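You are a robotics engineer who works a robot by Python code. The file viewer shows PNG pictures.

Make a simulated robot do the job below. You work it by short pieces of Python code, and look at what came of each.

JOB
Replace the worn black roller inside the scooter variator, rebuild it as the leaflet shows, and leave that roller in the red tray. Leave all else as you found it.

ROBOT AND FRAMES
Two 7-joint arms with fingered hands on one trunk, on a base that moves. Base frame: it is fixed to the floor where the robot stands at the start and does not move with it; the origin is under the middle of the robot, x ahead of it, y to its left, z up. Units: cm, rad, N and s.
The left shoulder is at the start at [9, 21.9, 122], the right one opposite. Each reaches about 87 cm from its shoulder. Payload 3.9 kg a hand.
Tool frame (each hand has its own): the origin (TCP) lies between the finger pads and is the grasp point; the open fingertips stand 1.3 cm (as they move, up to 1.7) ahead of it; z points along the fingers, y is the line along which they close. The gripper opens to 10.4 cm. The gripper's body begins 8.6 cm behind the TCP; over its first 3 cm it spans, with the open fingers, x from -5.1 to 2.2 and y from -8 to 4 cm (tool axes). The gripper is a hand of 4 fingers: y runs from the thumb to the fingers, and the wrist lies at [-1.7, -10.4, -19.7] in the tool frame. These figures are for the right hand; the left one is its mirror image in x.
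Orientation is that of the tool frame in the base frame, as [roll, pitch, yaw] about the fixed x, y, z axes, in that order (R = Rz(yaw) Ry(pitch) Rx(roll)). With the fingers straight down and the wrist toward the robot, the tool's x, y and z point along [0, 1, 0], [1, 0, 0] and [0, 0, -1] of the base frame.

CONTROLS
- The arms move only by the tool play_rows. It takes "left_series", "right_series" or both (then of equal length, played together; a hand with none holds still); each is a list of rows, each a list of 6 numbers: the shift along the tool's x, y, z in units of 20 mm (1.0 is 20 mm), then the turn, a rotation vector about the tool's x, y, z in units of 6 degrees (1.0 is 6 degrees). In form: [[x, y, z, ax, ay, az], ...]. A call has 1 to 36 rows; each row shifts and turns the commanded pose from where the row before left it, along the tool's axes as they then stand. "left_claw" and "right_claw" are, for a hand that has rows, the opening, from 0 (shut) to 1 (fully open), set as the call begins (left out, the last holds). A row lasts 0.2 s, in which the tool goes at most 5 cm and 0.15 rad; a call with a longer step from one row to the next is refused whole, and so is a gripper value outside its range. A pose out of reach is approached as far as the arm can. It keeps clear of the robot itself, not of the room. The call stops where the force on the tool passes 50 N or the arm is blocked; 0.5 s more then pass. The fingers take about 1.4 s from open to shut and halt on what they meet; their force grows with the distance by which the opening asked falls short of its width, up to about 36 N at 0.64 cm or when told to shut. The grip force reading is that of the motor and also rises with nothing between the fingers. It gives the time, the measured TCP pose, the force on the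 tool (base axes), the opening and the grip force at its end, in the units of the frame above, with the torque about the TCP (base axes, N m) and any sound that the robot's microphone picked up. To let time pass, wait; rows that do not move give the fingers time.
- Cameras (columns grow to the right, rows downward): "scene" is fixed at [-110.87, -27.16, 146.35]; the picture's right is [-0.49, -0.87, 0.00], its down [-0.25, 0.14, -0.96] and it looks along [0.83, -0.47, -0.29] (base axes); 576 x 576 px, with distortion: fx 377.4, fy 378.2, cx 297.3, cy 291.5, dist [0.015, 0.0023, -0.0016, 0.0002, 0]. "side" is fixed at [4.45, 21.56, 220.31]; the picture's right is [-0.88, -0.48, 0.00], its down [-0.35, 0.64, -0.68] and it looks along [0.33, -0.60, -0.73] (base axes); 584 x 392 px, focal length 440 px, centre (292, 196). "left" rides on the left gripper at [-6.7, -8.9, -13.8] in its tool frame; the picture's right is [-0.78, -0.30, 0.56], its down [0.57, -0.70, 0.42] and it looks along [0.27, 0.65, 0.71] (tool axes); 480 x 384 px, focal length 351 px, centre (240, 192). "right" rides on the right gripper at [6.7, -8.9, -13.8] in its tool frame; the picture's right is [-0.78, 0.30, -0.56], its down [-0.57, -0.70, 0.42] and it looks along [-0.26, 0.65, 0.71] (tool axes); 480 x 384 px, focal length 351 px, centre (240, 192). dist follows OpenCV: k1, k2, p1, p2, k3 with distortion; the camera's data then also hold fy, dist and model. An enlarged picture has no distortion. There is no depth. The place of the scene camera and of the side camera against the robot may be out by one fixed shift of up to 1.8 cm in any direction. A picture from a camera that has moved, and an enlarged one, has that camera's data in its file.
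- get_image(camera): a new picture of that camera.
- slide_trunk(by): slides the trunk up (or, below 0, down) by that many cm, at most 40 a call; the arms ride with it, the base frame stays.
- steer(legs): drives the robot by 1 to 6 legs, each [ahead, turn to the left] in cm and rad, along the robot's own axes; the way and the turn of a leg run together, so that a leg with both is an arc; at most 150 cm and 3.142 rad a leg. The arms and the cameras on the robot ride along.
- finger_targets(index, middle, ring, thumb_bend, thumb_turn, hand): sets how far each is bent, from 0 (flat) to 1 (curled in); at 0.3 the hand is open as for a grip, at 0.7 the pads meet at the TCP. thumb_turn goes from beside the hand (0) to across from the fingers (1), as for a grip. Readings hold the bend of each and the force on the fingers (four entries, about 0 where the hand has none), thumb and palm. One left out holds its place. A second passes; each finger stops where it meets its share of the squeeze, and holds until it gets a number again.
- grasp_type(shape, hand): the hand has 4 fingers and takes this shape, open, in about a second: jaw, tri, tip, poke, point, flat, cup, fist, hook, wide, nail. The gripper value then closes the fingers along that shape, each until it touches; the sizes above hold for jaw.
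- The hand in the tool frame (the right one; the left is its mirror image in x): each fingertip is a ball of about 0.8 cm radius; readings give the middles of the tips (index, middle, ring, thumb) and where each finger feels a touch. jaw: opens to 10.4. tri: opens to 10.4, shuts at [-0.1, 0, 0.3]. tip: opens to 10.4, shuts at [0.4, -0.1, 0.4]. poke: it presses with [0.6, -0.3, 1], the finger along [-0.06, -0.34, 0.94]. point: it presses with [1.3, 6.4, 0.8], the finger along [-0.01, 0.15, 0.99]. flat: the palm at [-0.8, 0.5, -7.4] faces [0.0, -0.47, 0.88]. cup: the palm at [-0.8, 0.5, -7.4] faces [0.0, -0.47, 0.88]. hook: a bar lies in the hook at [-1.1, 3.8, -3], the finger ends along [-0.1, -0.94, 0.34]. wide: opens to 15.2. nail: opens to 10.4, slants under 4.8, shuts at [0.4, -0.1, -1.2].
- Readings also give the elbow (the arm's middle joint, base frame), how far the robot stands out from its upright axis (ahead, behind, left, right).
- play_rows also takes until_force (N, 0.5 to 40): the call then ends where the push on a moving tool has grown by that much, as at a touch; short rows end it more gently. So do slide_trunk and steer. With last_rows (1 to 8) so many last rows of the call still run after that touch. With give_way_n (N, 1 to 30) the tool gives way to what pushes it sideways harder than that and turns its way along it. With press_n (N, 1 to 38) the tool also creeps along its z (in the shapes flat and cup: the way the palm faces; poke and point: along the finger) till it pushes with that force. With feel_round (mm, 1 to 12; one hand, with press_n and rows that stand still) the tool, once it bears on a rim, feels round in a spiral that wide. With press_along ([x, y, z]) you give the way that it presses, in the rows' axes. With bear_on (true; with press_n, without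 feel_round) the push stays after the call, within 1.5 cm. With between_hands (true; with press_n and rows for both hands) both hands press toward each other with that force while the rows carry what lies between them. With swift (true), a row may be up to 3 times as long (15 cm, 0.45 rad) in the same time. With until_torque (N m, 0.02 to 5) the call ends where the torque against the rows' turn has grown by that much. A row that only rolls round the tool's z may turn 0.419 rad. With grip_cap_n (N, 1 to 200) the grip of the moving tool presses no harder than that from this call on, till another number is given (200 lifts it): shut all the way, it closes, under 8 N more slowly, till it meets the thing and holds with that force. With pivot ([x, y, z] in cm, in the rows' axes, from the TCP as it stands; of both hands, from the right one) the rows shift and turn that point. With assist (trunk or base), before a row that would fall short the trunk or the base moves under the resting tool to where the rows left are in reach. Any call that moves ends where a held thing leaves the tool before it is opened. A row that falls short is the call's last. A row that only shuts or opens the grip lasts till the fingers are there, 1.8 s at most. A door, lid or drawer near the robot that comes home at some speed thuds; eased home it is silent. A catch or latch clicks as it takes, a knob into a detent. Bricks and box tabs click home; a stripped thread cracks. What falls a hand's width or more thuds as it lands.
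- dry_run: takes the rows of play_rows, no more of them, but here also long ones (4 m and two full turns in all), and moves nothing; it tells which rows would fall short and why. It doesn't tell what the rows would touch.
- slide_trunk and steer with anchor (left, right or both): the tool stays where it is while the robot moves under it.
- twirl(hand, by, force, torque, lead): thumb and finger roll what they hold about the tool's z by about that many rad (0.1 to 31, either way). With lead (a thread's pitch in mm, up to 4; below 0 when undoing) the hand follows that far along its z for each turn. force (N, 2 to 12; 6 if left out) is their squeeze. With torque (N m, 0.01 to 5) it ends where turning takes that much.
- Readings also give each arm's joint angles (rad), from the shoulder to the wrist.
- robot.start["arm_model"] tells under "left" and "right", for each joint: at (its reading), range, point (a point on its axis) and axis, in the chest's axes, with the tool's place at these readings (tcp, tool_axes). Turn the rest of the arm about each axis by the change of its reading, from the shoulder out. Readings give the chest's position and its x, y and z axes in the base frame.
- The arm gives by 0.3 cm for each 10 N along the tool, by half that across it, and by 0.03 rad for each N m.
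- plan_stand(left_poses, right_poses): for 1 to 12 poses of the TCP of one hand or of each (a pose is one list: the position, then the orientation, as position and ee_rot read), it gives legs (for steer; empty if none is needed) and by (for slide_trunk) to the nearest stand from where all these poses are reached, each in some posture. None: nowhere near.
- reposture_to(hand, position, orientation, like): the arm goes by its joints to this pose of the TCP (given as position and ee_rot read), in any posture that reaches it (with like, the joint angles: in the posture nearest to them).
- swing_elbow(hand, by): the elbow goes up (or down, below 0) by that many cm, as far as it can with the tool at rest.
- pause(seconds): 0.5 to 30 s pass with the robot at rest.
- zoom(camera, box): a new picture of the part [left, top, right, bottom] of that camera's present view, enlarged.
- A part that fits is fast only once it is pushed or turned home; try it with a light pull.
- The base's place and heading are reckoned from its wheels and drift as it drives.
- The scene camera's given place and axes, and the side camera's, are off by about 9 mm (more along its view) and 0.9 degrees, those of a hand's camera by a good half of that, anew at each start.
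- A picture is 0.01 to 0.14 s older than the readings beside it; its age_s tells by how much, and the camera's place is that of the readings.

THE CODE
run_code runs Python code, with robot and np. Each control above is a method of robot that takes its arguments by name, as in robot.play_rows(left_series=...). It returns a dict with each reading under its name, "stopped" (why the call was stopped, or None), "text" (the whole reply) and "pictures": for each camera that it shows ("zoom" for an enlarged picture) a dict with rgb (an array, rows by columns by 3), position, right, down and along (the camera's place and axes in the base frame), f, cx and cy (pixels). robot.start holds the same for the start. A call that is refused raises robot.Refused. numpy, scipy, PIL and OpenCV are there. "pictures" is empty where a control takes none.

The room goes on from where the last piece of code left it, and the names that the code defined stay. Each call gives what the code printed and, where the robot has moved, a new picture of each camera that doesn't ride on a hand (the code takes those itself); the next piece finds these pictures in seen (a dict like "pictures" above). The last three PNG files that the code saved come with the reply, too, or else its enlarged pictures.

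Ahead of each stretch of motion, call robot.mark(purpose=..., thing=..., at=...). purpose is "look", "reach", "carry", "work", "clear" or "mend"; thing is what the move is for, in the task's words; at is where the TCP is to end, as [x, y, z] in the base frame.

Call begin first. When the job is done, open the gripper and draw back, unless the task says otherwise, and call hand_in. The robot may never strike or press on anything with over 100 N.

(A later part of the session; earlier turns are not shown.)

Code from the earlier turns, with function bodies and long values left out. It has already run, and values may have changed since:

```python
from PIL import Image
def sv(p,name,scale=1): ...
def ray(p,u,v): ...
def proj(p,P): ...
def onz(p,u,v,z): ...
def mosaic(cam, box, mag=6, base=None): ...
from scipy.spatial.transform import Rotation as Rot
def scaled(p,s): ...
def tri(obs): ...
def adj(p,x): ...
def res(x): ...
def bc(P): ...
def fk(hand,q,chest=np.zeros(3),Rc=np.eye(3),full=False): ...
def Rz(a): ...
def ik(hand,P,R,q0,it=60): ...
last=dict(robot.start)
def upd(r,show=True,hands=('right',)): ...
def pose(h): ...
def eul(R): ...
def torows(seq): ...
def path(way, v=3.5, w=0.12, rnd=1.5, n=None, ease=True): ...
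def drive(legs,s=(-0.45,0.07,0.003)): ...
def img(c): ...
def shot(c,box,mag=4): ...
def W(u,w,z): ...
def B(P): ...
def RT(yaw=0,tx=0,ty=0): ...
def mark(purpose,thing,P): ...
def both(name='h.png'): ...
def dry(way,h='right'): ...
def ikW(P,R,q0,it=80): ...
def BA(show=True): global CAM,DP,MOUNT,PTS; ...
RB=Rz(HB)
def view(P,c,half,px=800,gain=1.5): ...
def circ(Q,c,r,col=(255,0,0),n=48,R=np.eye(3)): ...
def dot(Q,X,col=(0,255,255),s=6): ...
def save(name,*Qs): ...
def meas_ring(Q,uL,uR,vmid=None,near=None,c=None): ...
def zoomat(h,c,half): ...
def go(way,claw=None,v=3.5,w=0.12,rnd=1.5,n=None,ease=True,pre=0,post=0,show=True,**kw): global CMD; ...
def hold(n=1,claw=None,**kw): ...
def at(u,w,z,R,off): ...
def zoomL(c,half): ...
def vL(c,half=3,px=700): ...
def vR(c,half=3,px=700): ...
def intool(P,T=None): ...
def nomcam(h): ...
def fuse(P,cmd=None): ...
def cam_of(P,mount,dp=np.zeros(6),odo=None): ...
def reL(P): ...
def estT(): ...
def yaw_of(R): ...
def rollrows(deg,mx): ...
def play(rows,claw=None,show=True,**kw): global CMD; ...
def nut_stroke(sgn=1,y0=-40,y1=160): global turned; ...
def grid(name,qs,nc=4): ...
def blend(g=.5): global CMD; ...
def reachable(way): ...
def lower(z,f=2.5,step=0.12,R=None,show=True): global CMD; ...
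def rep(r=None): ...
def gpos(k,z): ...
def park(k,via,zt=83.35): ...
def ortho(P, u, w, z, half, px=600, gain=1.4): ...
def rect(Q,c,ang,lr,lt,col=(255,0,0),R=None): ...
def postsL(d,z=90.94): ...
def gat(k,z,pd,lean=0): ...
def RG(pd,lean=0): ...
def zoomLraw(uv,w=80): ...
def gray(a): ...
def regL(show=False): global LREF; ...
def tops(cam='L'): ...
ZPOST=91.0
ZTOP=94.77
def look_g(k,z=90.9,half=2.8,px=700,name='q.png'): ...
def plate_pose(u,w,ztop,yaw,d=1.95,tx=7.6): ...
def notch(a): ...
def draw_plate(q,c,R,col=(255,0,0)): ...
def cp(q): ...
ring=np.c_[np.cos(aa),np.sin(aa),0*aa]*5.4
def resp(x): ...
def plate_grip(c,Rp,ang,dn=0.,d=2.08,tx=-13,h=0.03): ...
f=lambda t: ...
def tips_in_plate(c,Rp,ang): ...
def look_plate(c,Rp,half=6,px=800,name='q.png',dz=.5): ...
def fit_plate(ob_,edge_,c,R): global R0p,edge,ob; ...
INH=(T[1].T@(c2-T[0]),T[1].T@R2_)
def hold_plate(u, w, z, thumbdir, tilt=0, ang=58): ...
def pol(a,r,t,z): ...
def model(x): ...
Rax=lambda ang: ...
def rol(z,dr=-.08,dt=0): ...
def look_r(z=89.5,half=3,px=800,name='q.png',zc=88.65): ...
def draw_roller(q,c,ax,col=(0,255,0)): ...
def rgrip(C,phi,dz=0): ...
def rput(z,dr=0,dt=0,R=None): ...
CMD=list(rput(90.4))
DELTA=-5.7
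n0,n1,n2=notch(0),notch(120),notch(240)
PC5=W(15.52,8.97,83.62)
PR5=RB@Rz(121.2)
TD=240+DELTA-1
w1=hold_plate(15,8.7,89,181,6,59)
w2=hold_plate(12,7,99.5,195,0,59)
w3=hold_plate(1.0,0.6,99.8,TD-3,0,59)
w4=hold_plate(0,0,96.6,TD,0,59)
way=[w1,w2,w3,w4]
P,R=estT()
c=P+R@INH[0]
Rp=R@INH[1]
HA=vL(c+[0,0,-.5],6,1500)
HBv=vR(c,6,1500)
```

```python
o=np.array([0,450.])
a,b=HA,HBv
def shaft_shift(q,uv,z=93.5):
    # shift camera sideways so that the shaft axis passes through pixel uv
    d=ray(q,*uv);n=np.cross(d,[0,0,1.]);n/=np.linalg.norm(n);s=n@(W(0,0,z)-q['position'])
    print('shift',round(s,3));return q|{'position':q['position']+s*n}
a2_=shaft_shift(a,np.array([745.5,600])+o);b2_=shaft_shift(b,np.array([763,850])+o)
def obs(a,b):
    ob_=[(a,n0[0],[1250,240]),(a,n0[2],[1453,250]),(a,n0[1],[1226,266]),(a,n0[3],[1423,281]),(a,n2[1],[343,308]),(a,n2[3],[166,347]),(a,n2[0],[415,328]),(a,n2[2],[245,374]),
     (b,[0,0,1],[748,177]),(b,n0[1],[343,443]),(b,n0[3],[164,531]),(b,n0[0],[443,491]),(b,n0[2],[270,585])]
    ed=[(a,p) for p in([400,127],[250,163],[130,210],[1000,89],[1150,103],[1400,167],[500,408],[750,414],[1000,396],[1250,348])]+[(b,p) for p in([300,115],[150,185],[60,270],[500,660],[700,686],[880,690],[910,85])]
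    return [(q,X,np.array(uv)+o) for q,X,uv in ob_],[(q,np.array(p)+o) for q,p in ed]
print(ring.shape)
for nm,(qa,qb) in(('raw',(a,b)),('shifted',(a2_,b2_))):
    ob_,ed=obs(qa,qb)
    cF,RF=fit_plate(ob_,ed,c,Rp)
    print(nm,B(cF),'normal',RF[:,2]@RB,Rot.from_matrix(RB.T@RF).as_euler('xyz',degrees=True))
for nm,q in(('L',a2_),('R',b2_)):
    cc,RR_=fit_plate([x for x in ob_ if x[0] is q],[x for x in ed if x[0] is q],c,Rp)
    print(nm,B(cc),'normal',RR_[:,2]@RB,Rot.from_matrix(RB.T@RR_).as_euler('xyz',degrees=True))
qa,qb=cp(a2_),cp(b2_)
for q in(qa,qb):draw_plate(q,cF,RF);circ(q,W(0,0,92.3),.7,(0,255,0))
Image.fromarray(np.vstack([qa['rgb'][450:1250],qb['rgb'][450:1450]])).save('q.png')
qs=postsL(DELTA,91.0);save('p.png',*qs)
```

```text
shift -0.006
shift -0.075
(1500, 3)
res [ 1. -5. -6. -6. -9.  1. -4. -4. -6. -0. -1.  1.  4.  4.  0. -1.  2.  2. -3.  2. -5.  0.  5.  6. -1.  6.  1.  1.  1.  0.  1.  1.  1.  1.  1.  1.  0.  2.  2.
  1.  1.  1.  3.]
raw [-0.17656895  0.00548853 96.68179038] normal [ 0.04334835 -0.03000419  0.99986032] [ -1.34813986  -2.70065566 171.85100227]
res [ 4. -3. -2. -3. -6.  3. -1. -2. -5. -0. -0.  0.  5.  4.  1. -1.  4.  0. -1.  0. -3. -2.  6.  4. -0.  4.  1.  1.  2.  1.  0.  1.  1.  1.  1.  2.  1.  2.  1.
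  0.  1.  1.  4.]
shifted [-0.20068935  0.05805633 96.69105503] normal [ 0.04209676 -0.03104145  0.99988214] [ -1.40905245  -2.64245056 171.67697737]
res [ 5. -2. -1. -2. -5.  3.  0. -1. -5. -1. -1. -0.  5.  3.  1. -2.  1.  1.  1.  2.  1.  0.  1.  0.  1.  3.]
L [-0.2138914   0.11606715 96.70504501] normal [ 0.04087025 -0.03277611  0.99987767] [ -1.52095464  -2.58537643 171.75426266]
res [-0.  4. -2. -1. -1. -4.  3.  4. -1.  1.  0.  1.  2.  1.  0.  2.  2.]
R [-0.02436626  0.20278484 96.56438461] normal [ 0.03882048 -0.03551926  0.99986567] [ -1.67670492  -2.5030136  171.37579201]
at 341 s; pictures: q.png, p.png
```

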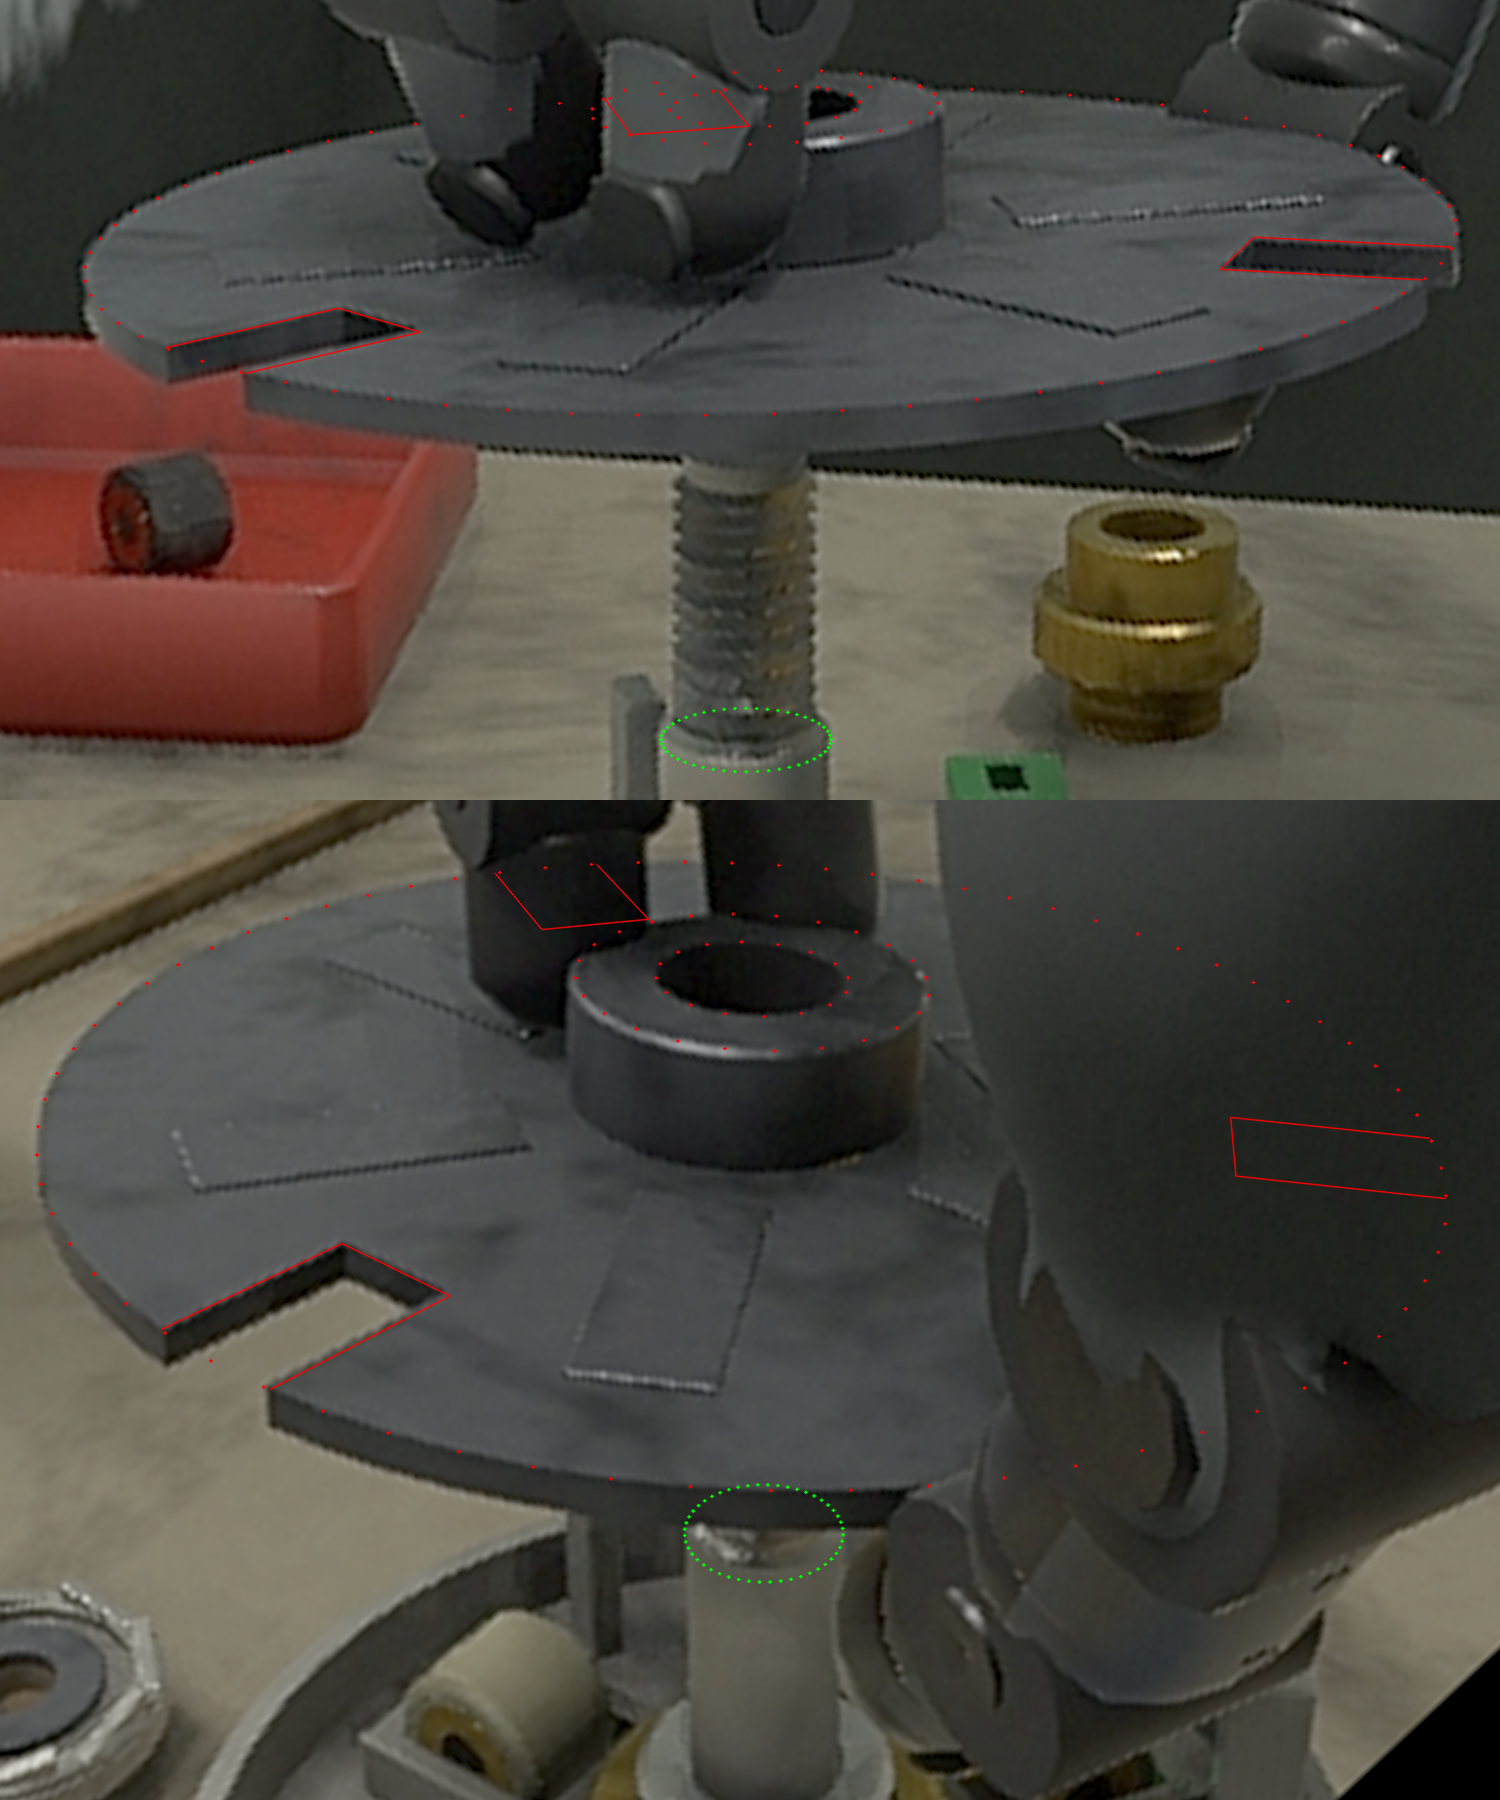

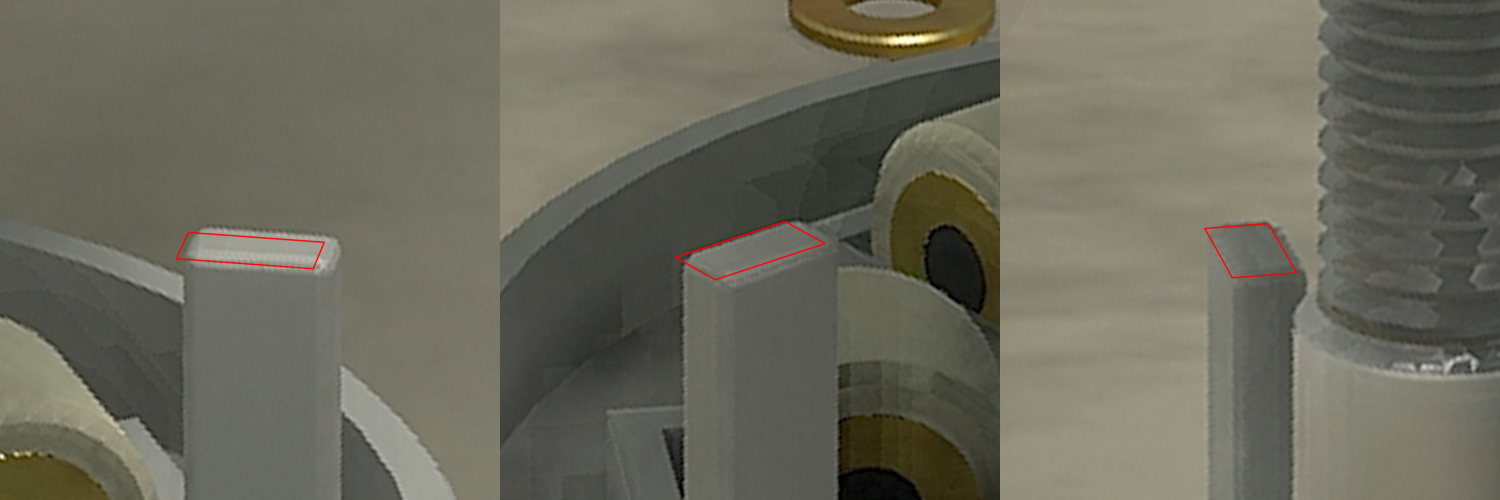

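```python
cF=W(-0.215,0.06,96.69)
P,R=CMD;INH2=(R.T@(cF-P),R.T@RF)
def holdp(u,w,z,ang=174.6):
    Rp=RB@Rz(ang);R=Rp@INH2[1].T;return (W(u,w,z)-R@INH2[0],R)
r=go([holdp(0,0,95.7)],n=4,show=False)
r=lower(holdp(0,0,94.0)[0][2],f=3,step=0.3)
c=W(0,0,94.0);Rp=RB@Rz(174.6)
a=vL(c,6,1500);b=vR(c,6,1500);HA,HBv=cp(a),cp(b)
for q in(a,b):draw_plate(q,c,Rp);circ(q,W(0,0,ZTOP),.5,(0,255,0));circ(q,W(0,0,92.3),.7,(0,255,0))
Image.fromarray(np.vstack([a['rgb'][450:1250],b['rgb'][450:1450]])).save('q.png')
```

```text
t 344.1 stop: - | TCP [-1.02 -1.29 93.63] cmd [-0.9  -1.34 93.7 ] dR [ 0.003 -0.    -0.004] F [ 1.4 -0.3 -2.4] M [-0.03, 0.01, -0.05] w 5.17 g 18.1 [7.9, 9.6, 0.0, 0.0, 15.6, 0.1] tips [[1.07, 3.54, 0.41], [-1.13, 3.48, 0.29], [0.07, -3.08, 0.26]]
at 344 s; pictures: scene, side, q.png
```

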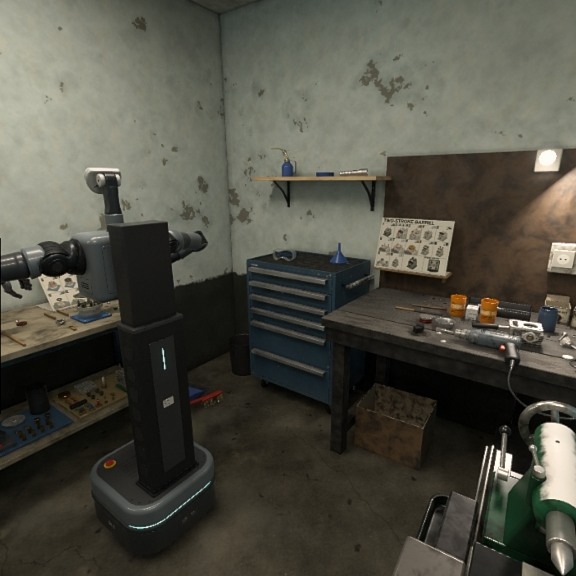

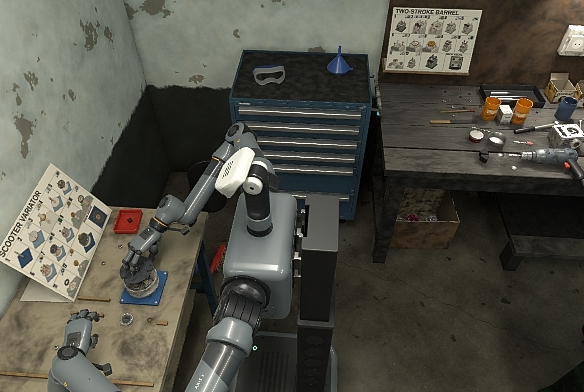

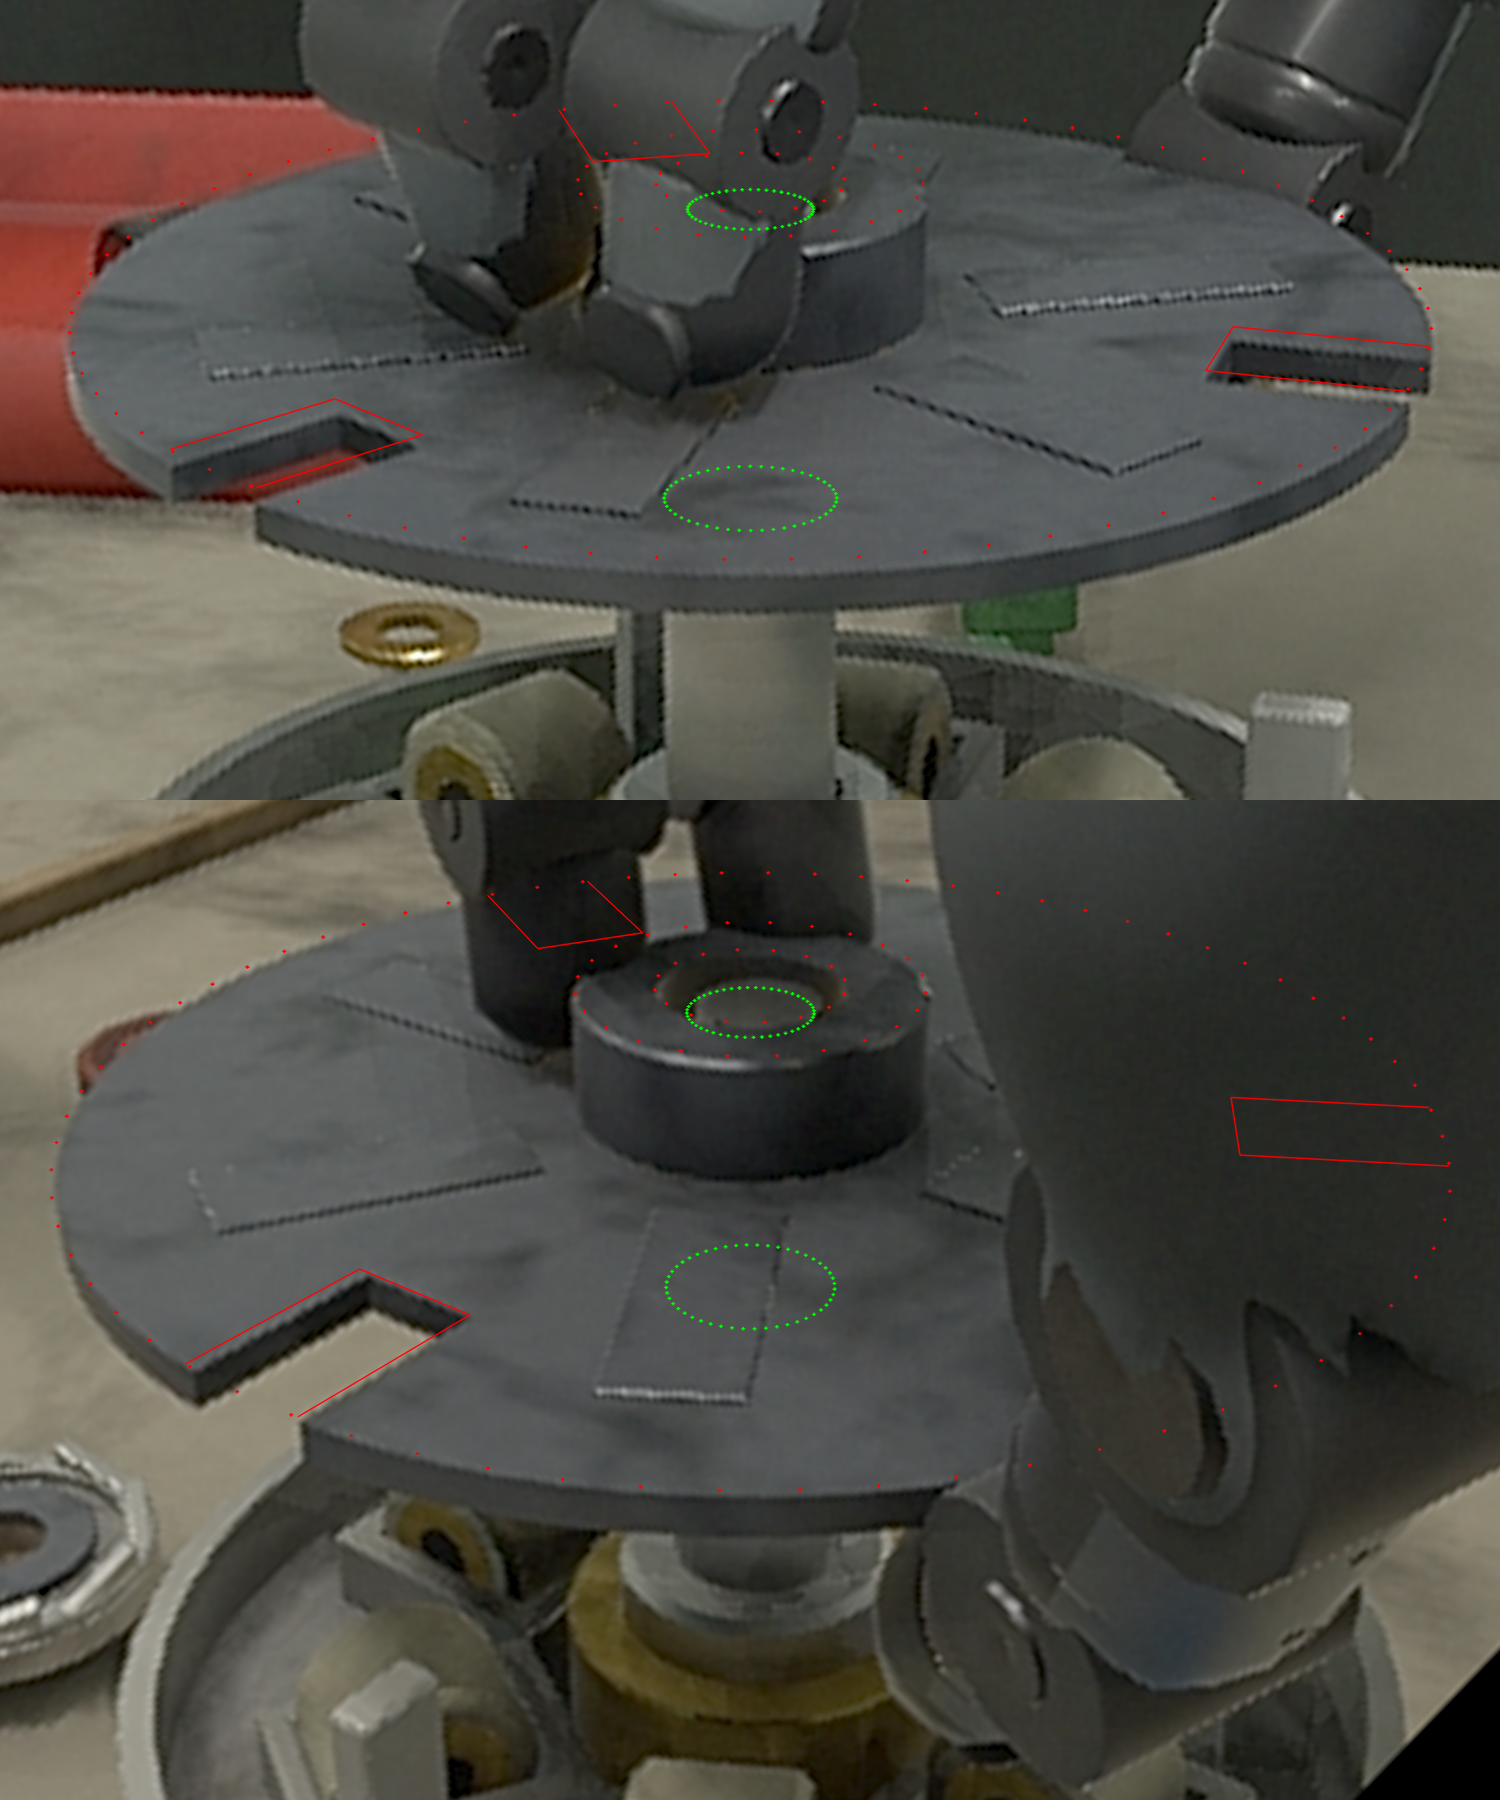

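```python
r=lower(holdp(0,0,92.9)[0][2],f=3,step=0.3,show=False)
if not r['stopped']: r=lower(holdp(0,0,91.1)[0][2],f=3,step=0.2,show=False)
rep(r)
zc_=94+(CMD[0][2]-holdp(0,0,94)[0][2])-0.1;print(zc_)
c=W(0,0,zc_)
a=vL(c,6.5,1500);b=vR(c,6.5,1500);HA,HBv=cp(a),cp(b)
for q in(a,b):draw_plate(q,c,Rp)
Image.fromarray(np.vstack([a['rgb'][450:1250],b['rgb'][450:1450]])).save('q.png')
print(last['right_touch'] if 'right_touch' in last else [l for l in last['text'].split('\n') if 'touch' in l])
```

```text
t 347.9 stop: - | TCP [-1.   -1.27 90.64] cmd [-0.9  -1.34 90.8 ] dR [ 0.004  0.    -0.003] F [-1.1  1.2 -2.8] M [-0.03, 0.02, 0.02] w 5.17 g 17.7 [8.2, 9.9, 0.0, 0.0, 16.1, 0.1] tips [[1.02, 3.4, 0.38], [-1.13, 3.48, 0.29], [-0.1, -3.09, 0.17]]
91.0
[[0.69, 3.06, 0.23], [-0.92, 3.13, 0.16], None, [-0.11, -3.19, -1.58]]
at 348 s; pictures: scene, side, q.png
```

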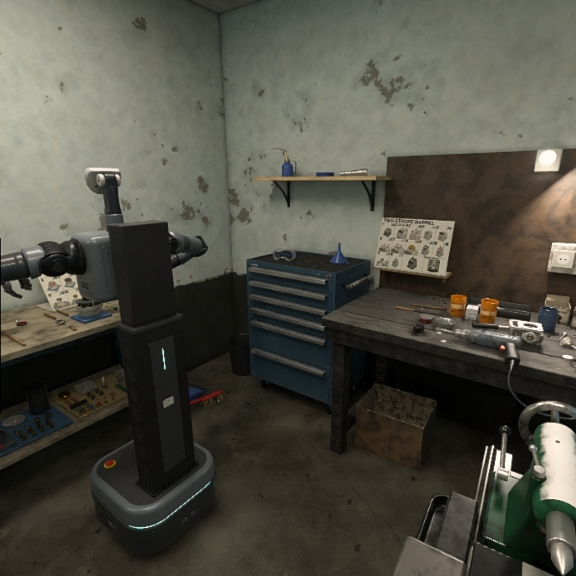

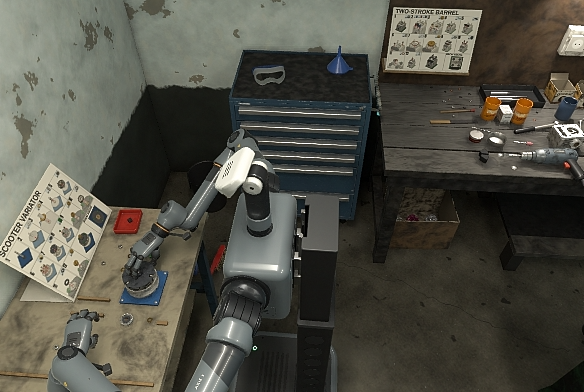

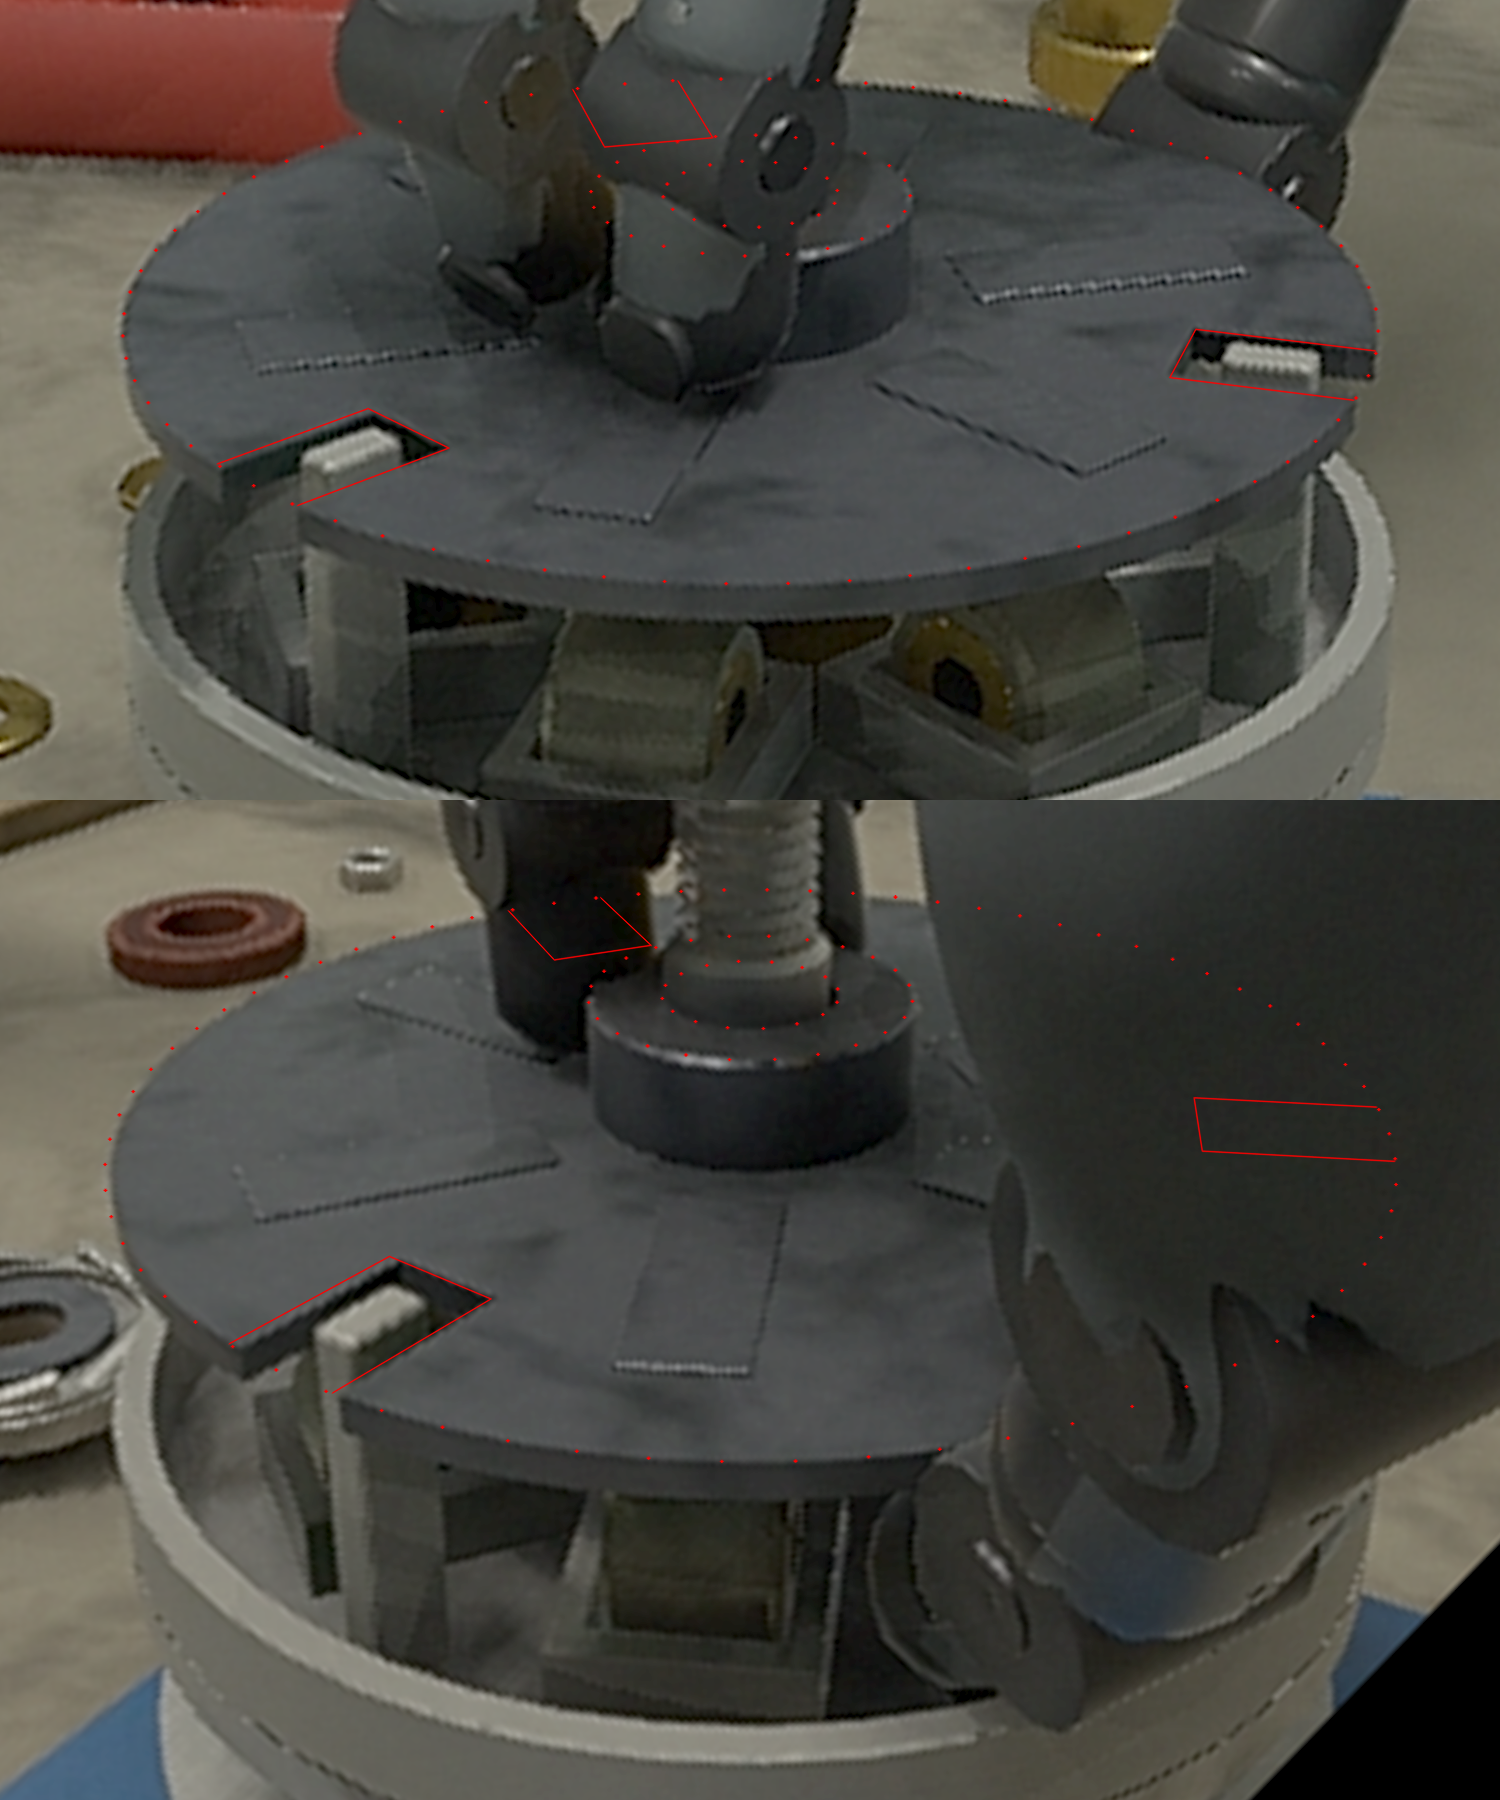

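```python
P,R=CMD
eo=RB@Rz(TD+1)@[1.,0,0]
mark('clear','ramp plate',P+2.6*eo+[0,0,1.3])
r=go([(P+[0,0,0.45],R)],n=1,ease=False,show=False)
r=robot.finger_targets(index=0.27,middle=0.27,hand='right');upd(r,False);rep(r)
P,R=CMD
c=W(0,0,91.4)
a=vL(c,6.5,800);b=vR(c,6.5,800)
for q in(a,b):draw_plate(q,c,Rp)
save('q.png',a,b);print(last['right_touch'])
Pe,Re=estT();print([np.round(B(Pe+Re@last['right_fingertips'][i])@Rz(TD+1),2).tolist() for i in(0,1,3)])
```

```text
t 349.9 stop: - | TCP [-1.01 -1.4  91.17] cmd [-0.9  -1.34 91.25] dR [ 0.004 -0.001 -0.003] F [-0.7 -1.1  0.1] M [0.04, 0.0, 0.0] w 7.06 g 1.1 [0.1, 0.0, 0.0, 0.0, 2.2, 0.0] tips [[1.19, 5.18, 0.43], [-1.15, 6.47, 0.31], [-0.02, -3.33, 0.21]]
[None, None, None, [-0.06, -3.2, -1.51]]
[[-3.11, -1.25, 93.04], [-4.24, 1.07, 93.72], [4.63, 0.06, 89.53]]
at 350 s; pictures: scene, side, q.png
```

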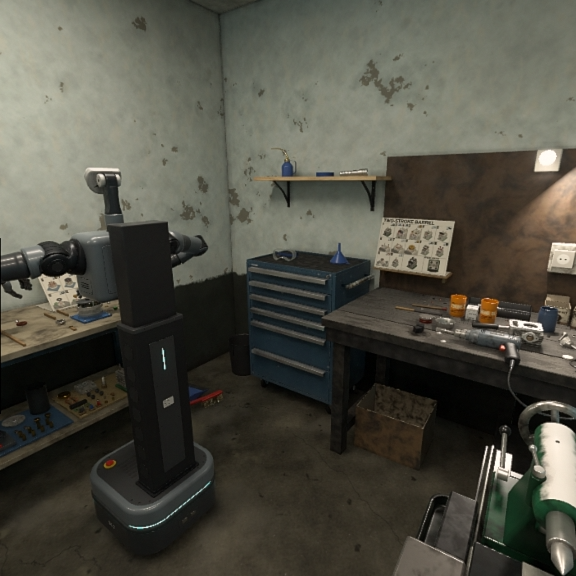

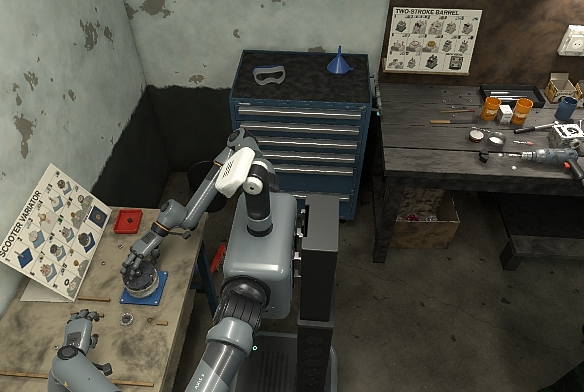

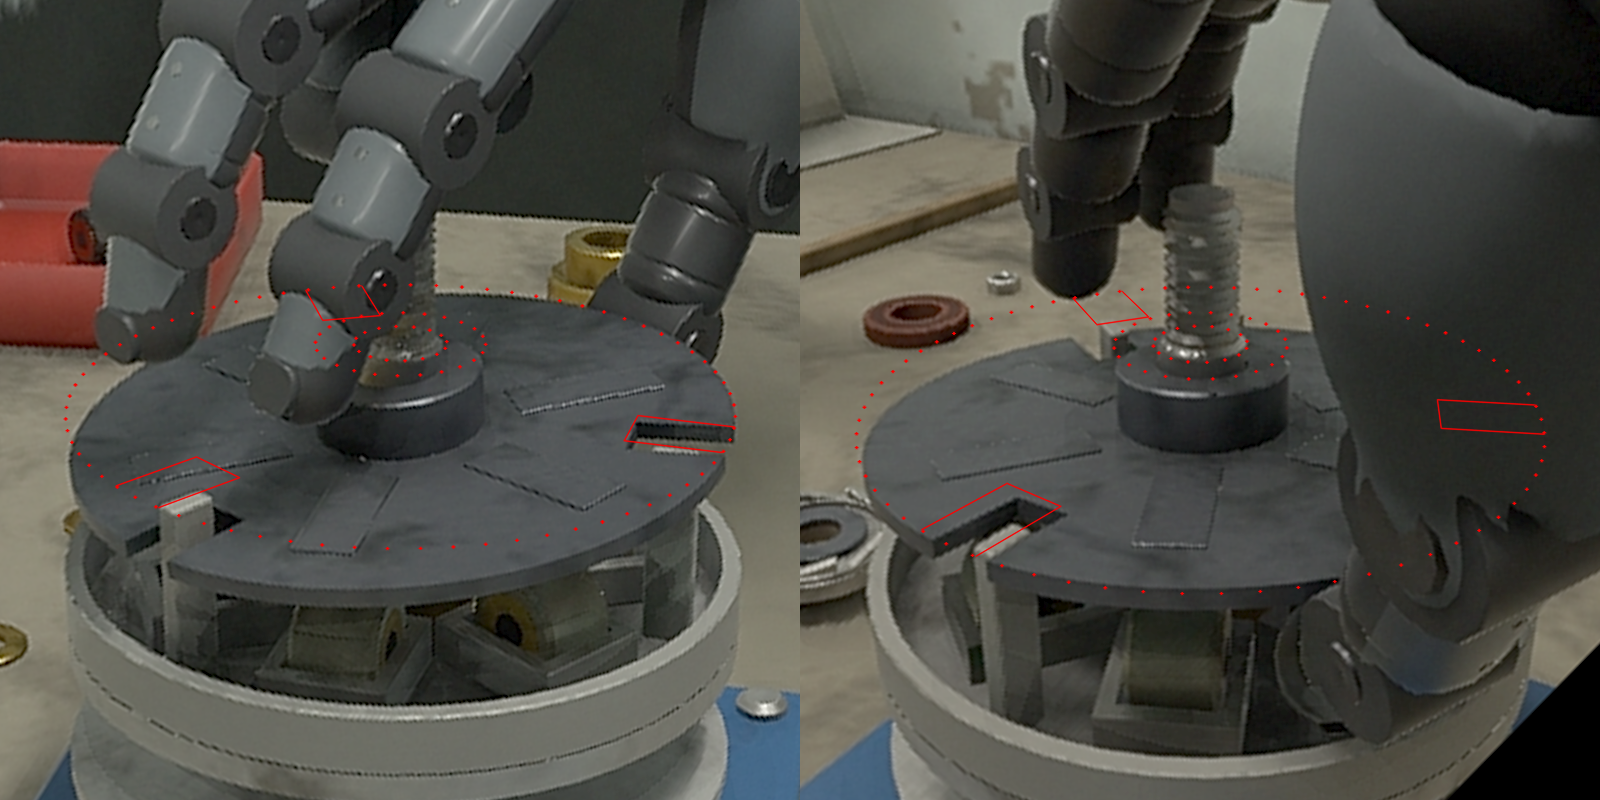

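```python
P,R=CMD
ds=[(.25,.12),(.35,.13),(.4,.12),(.4,.1),(.4,.12),(.25,.4),(0,1.0),(0,1.8),(0,2.2),(0,1.8),(0,.7)]
rows=[[float(a) for a in np.r_[R.T@(o_*eo+[0,0,dz_])/2,0,0,0]] for o_,dz_ in ds]
r=play(rows)
regL()
c=W(0,0,90.05)
a=vL(c,6.5,800);b=vR(c,6.5,800)
for q in(a,b):draw_plate(q,c,Rp)
save('q.png',a,b);print(last['right_touch'] if 'right_touch' in r else None)
```

```text
t 352.5 stop: - | TCP [-2.21 -3.   99.75] cmd [-2.1  -3.01 99.74] dR [ 0.003 -0.001 -0.003] F [-0.   0.7 -0.7] M [-0.01, -0.02, 0.0] w 7.65 g 0.0 [0.0, 0.0, 0.0, 0.0, 0.0, 0.1] tips [[1.26, 5.91, 0.19], [-1.13, 6.54, 0.3], [-0.16, -3.1, 0.17]]
None
at 353 s; pictures: scene, side, q.png
```

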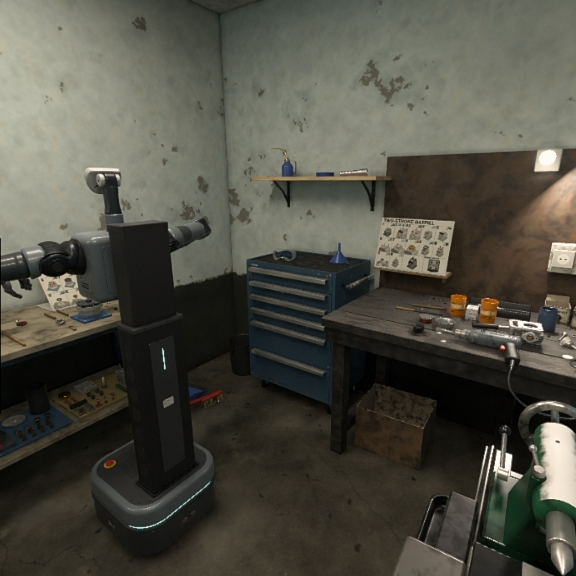

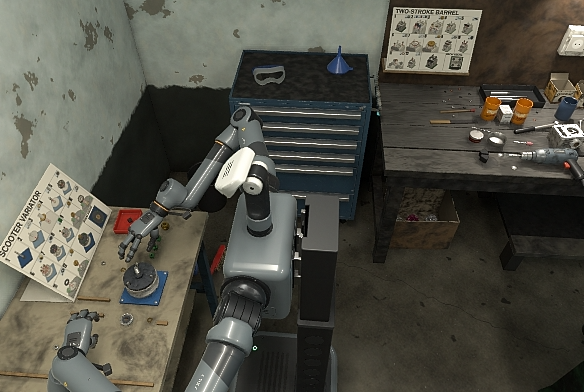

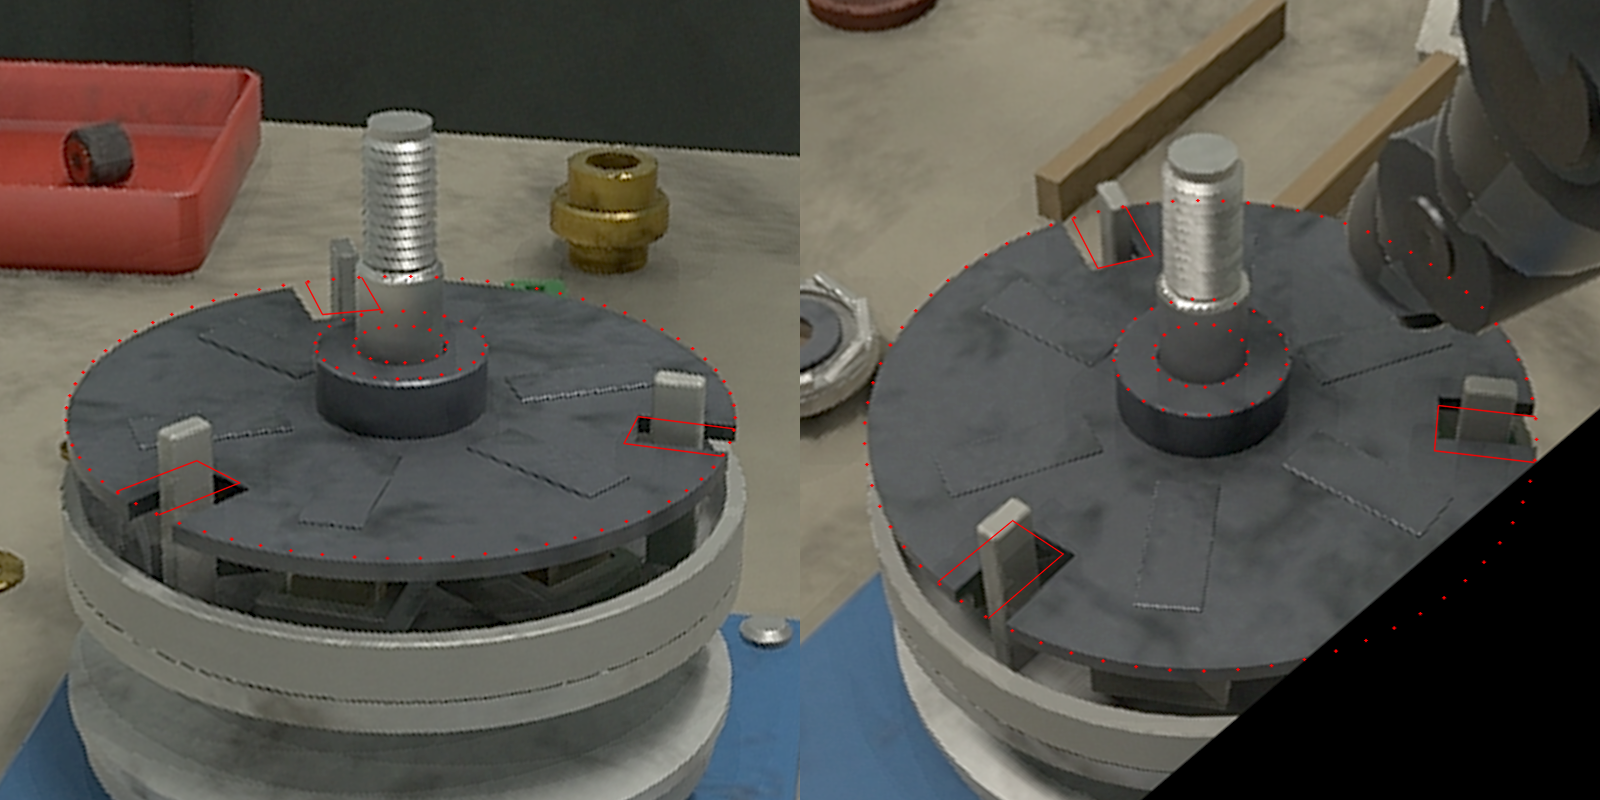

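```python
def notchviews(dp,dn,px=520,half=1.4,cams='LR'):
    rowsq=[]
    for cam in cams:
        for k,a0 in(('g1',180.3),('g2',60.3),('g3',-59.7)):
            c=pol(a0+dp,4.5,0,90.5)
            try:q=(vL if cam=='L' else vR)(c,half,px)
            except Exception as e:q=dict(rgb=np.zeros((px,px,3),np.uint8));rowsq.append(q);continue
            q['raw']=q['rgb'].copy();q['rgb']=(255*(q['rgb']/255.)**.75).astype(np.uint8)
            rect(q,pol(a0+dp,4.5,0,ZPOST),a0+dp,.72,.34);rect(q,pol(a0+dn,4.6,0,90.05),a0+dn,1.56,1.04,(0,255,0))
            rowsq.append(q)
    grid('n.png',rowsq,3);return rowsq
NV=notchviews(-5.7,-3.2)
```

```text
at 353 s; pictures: n.png
```

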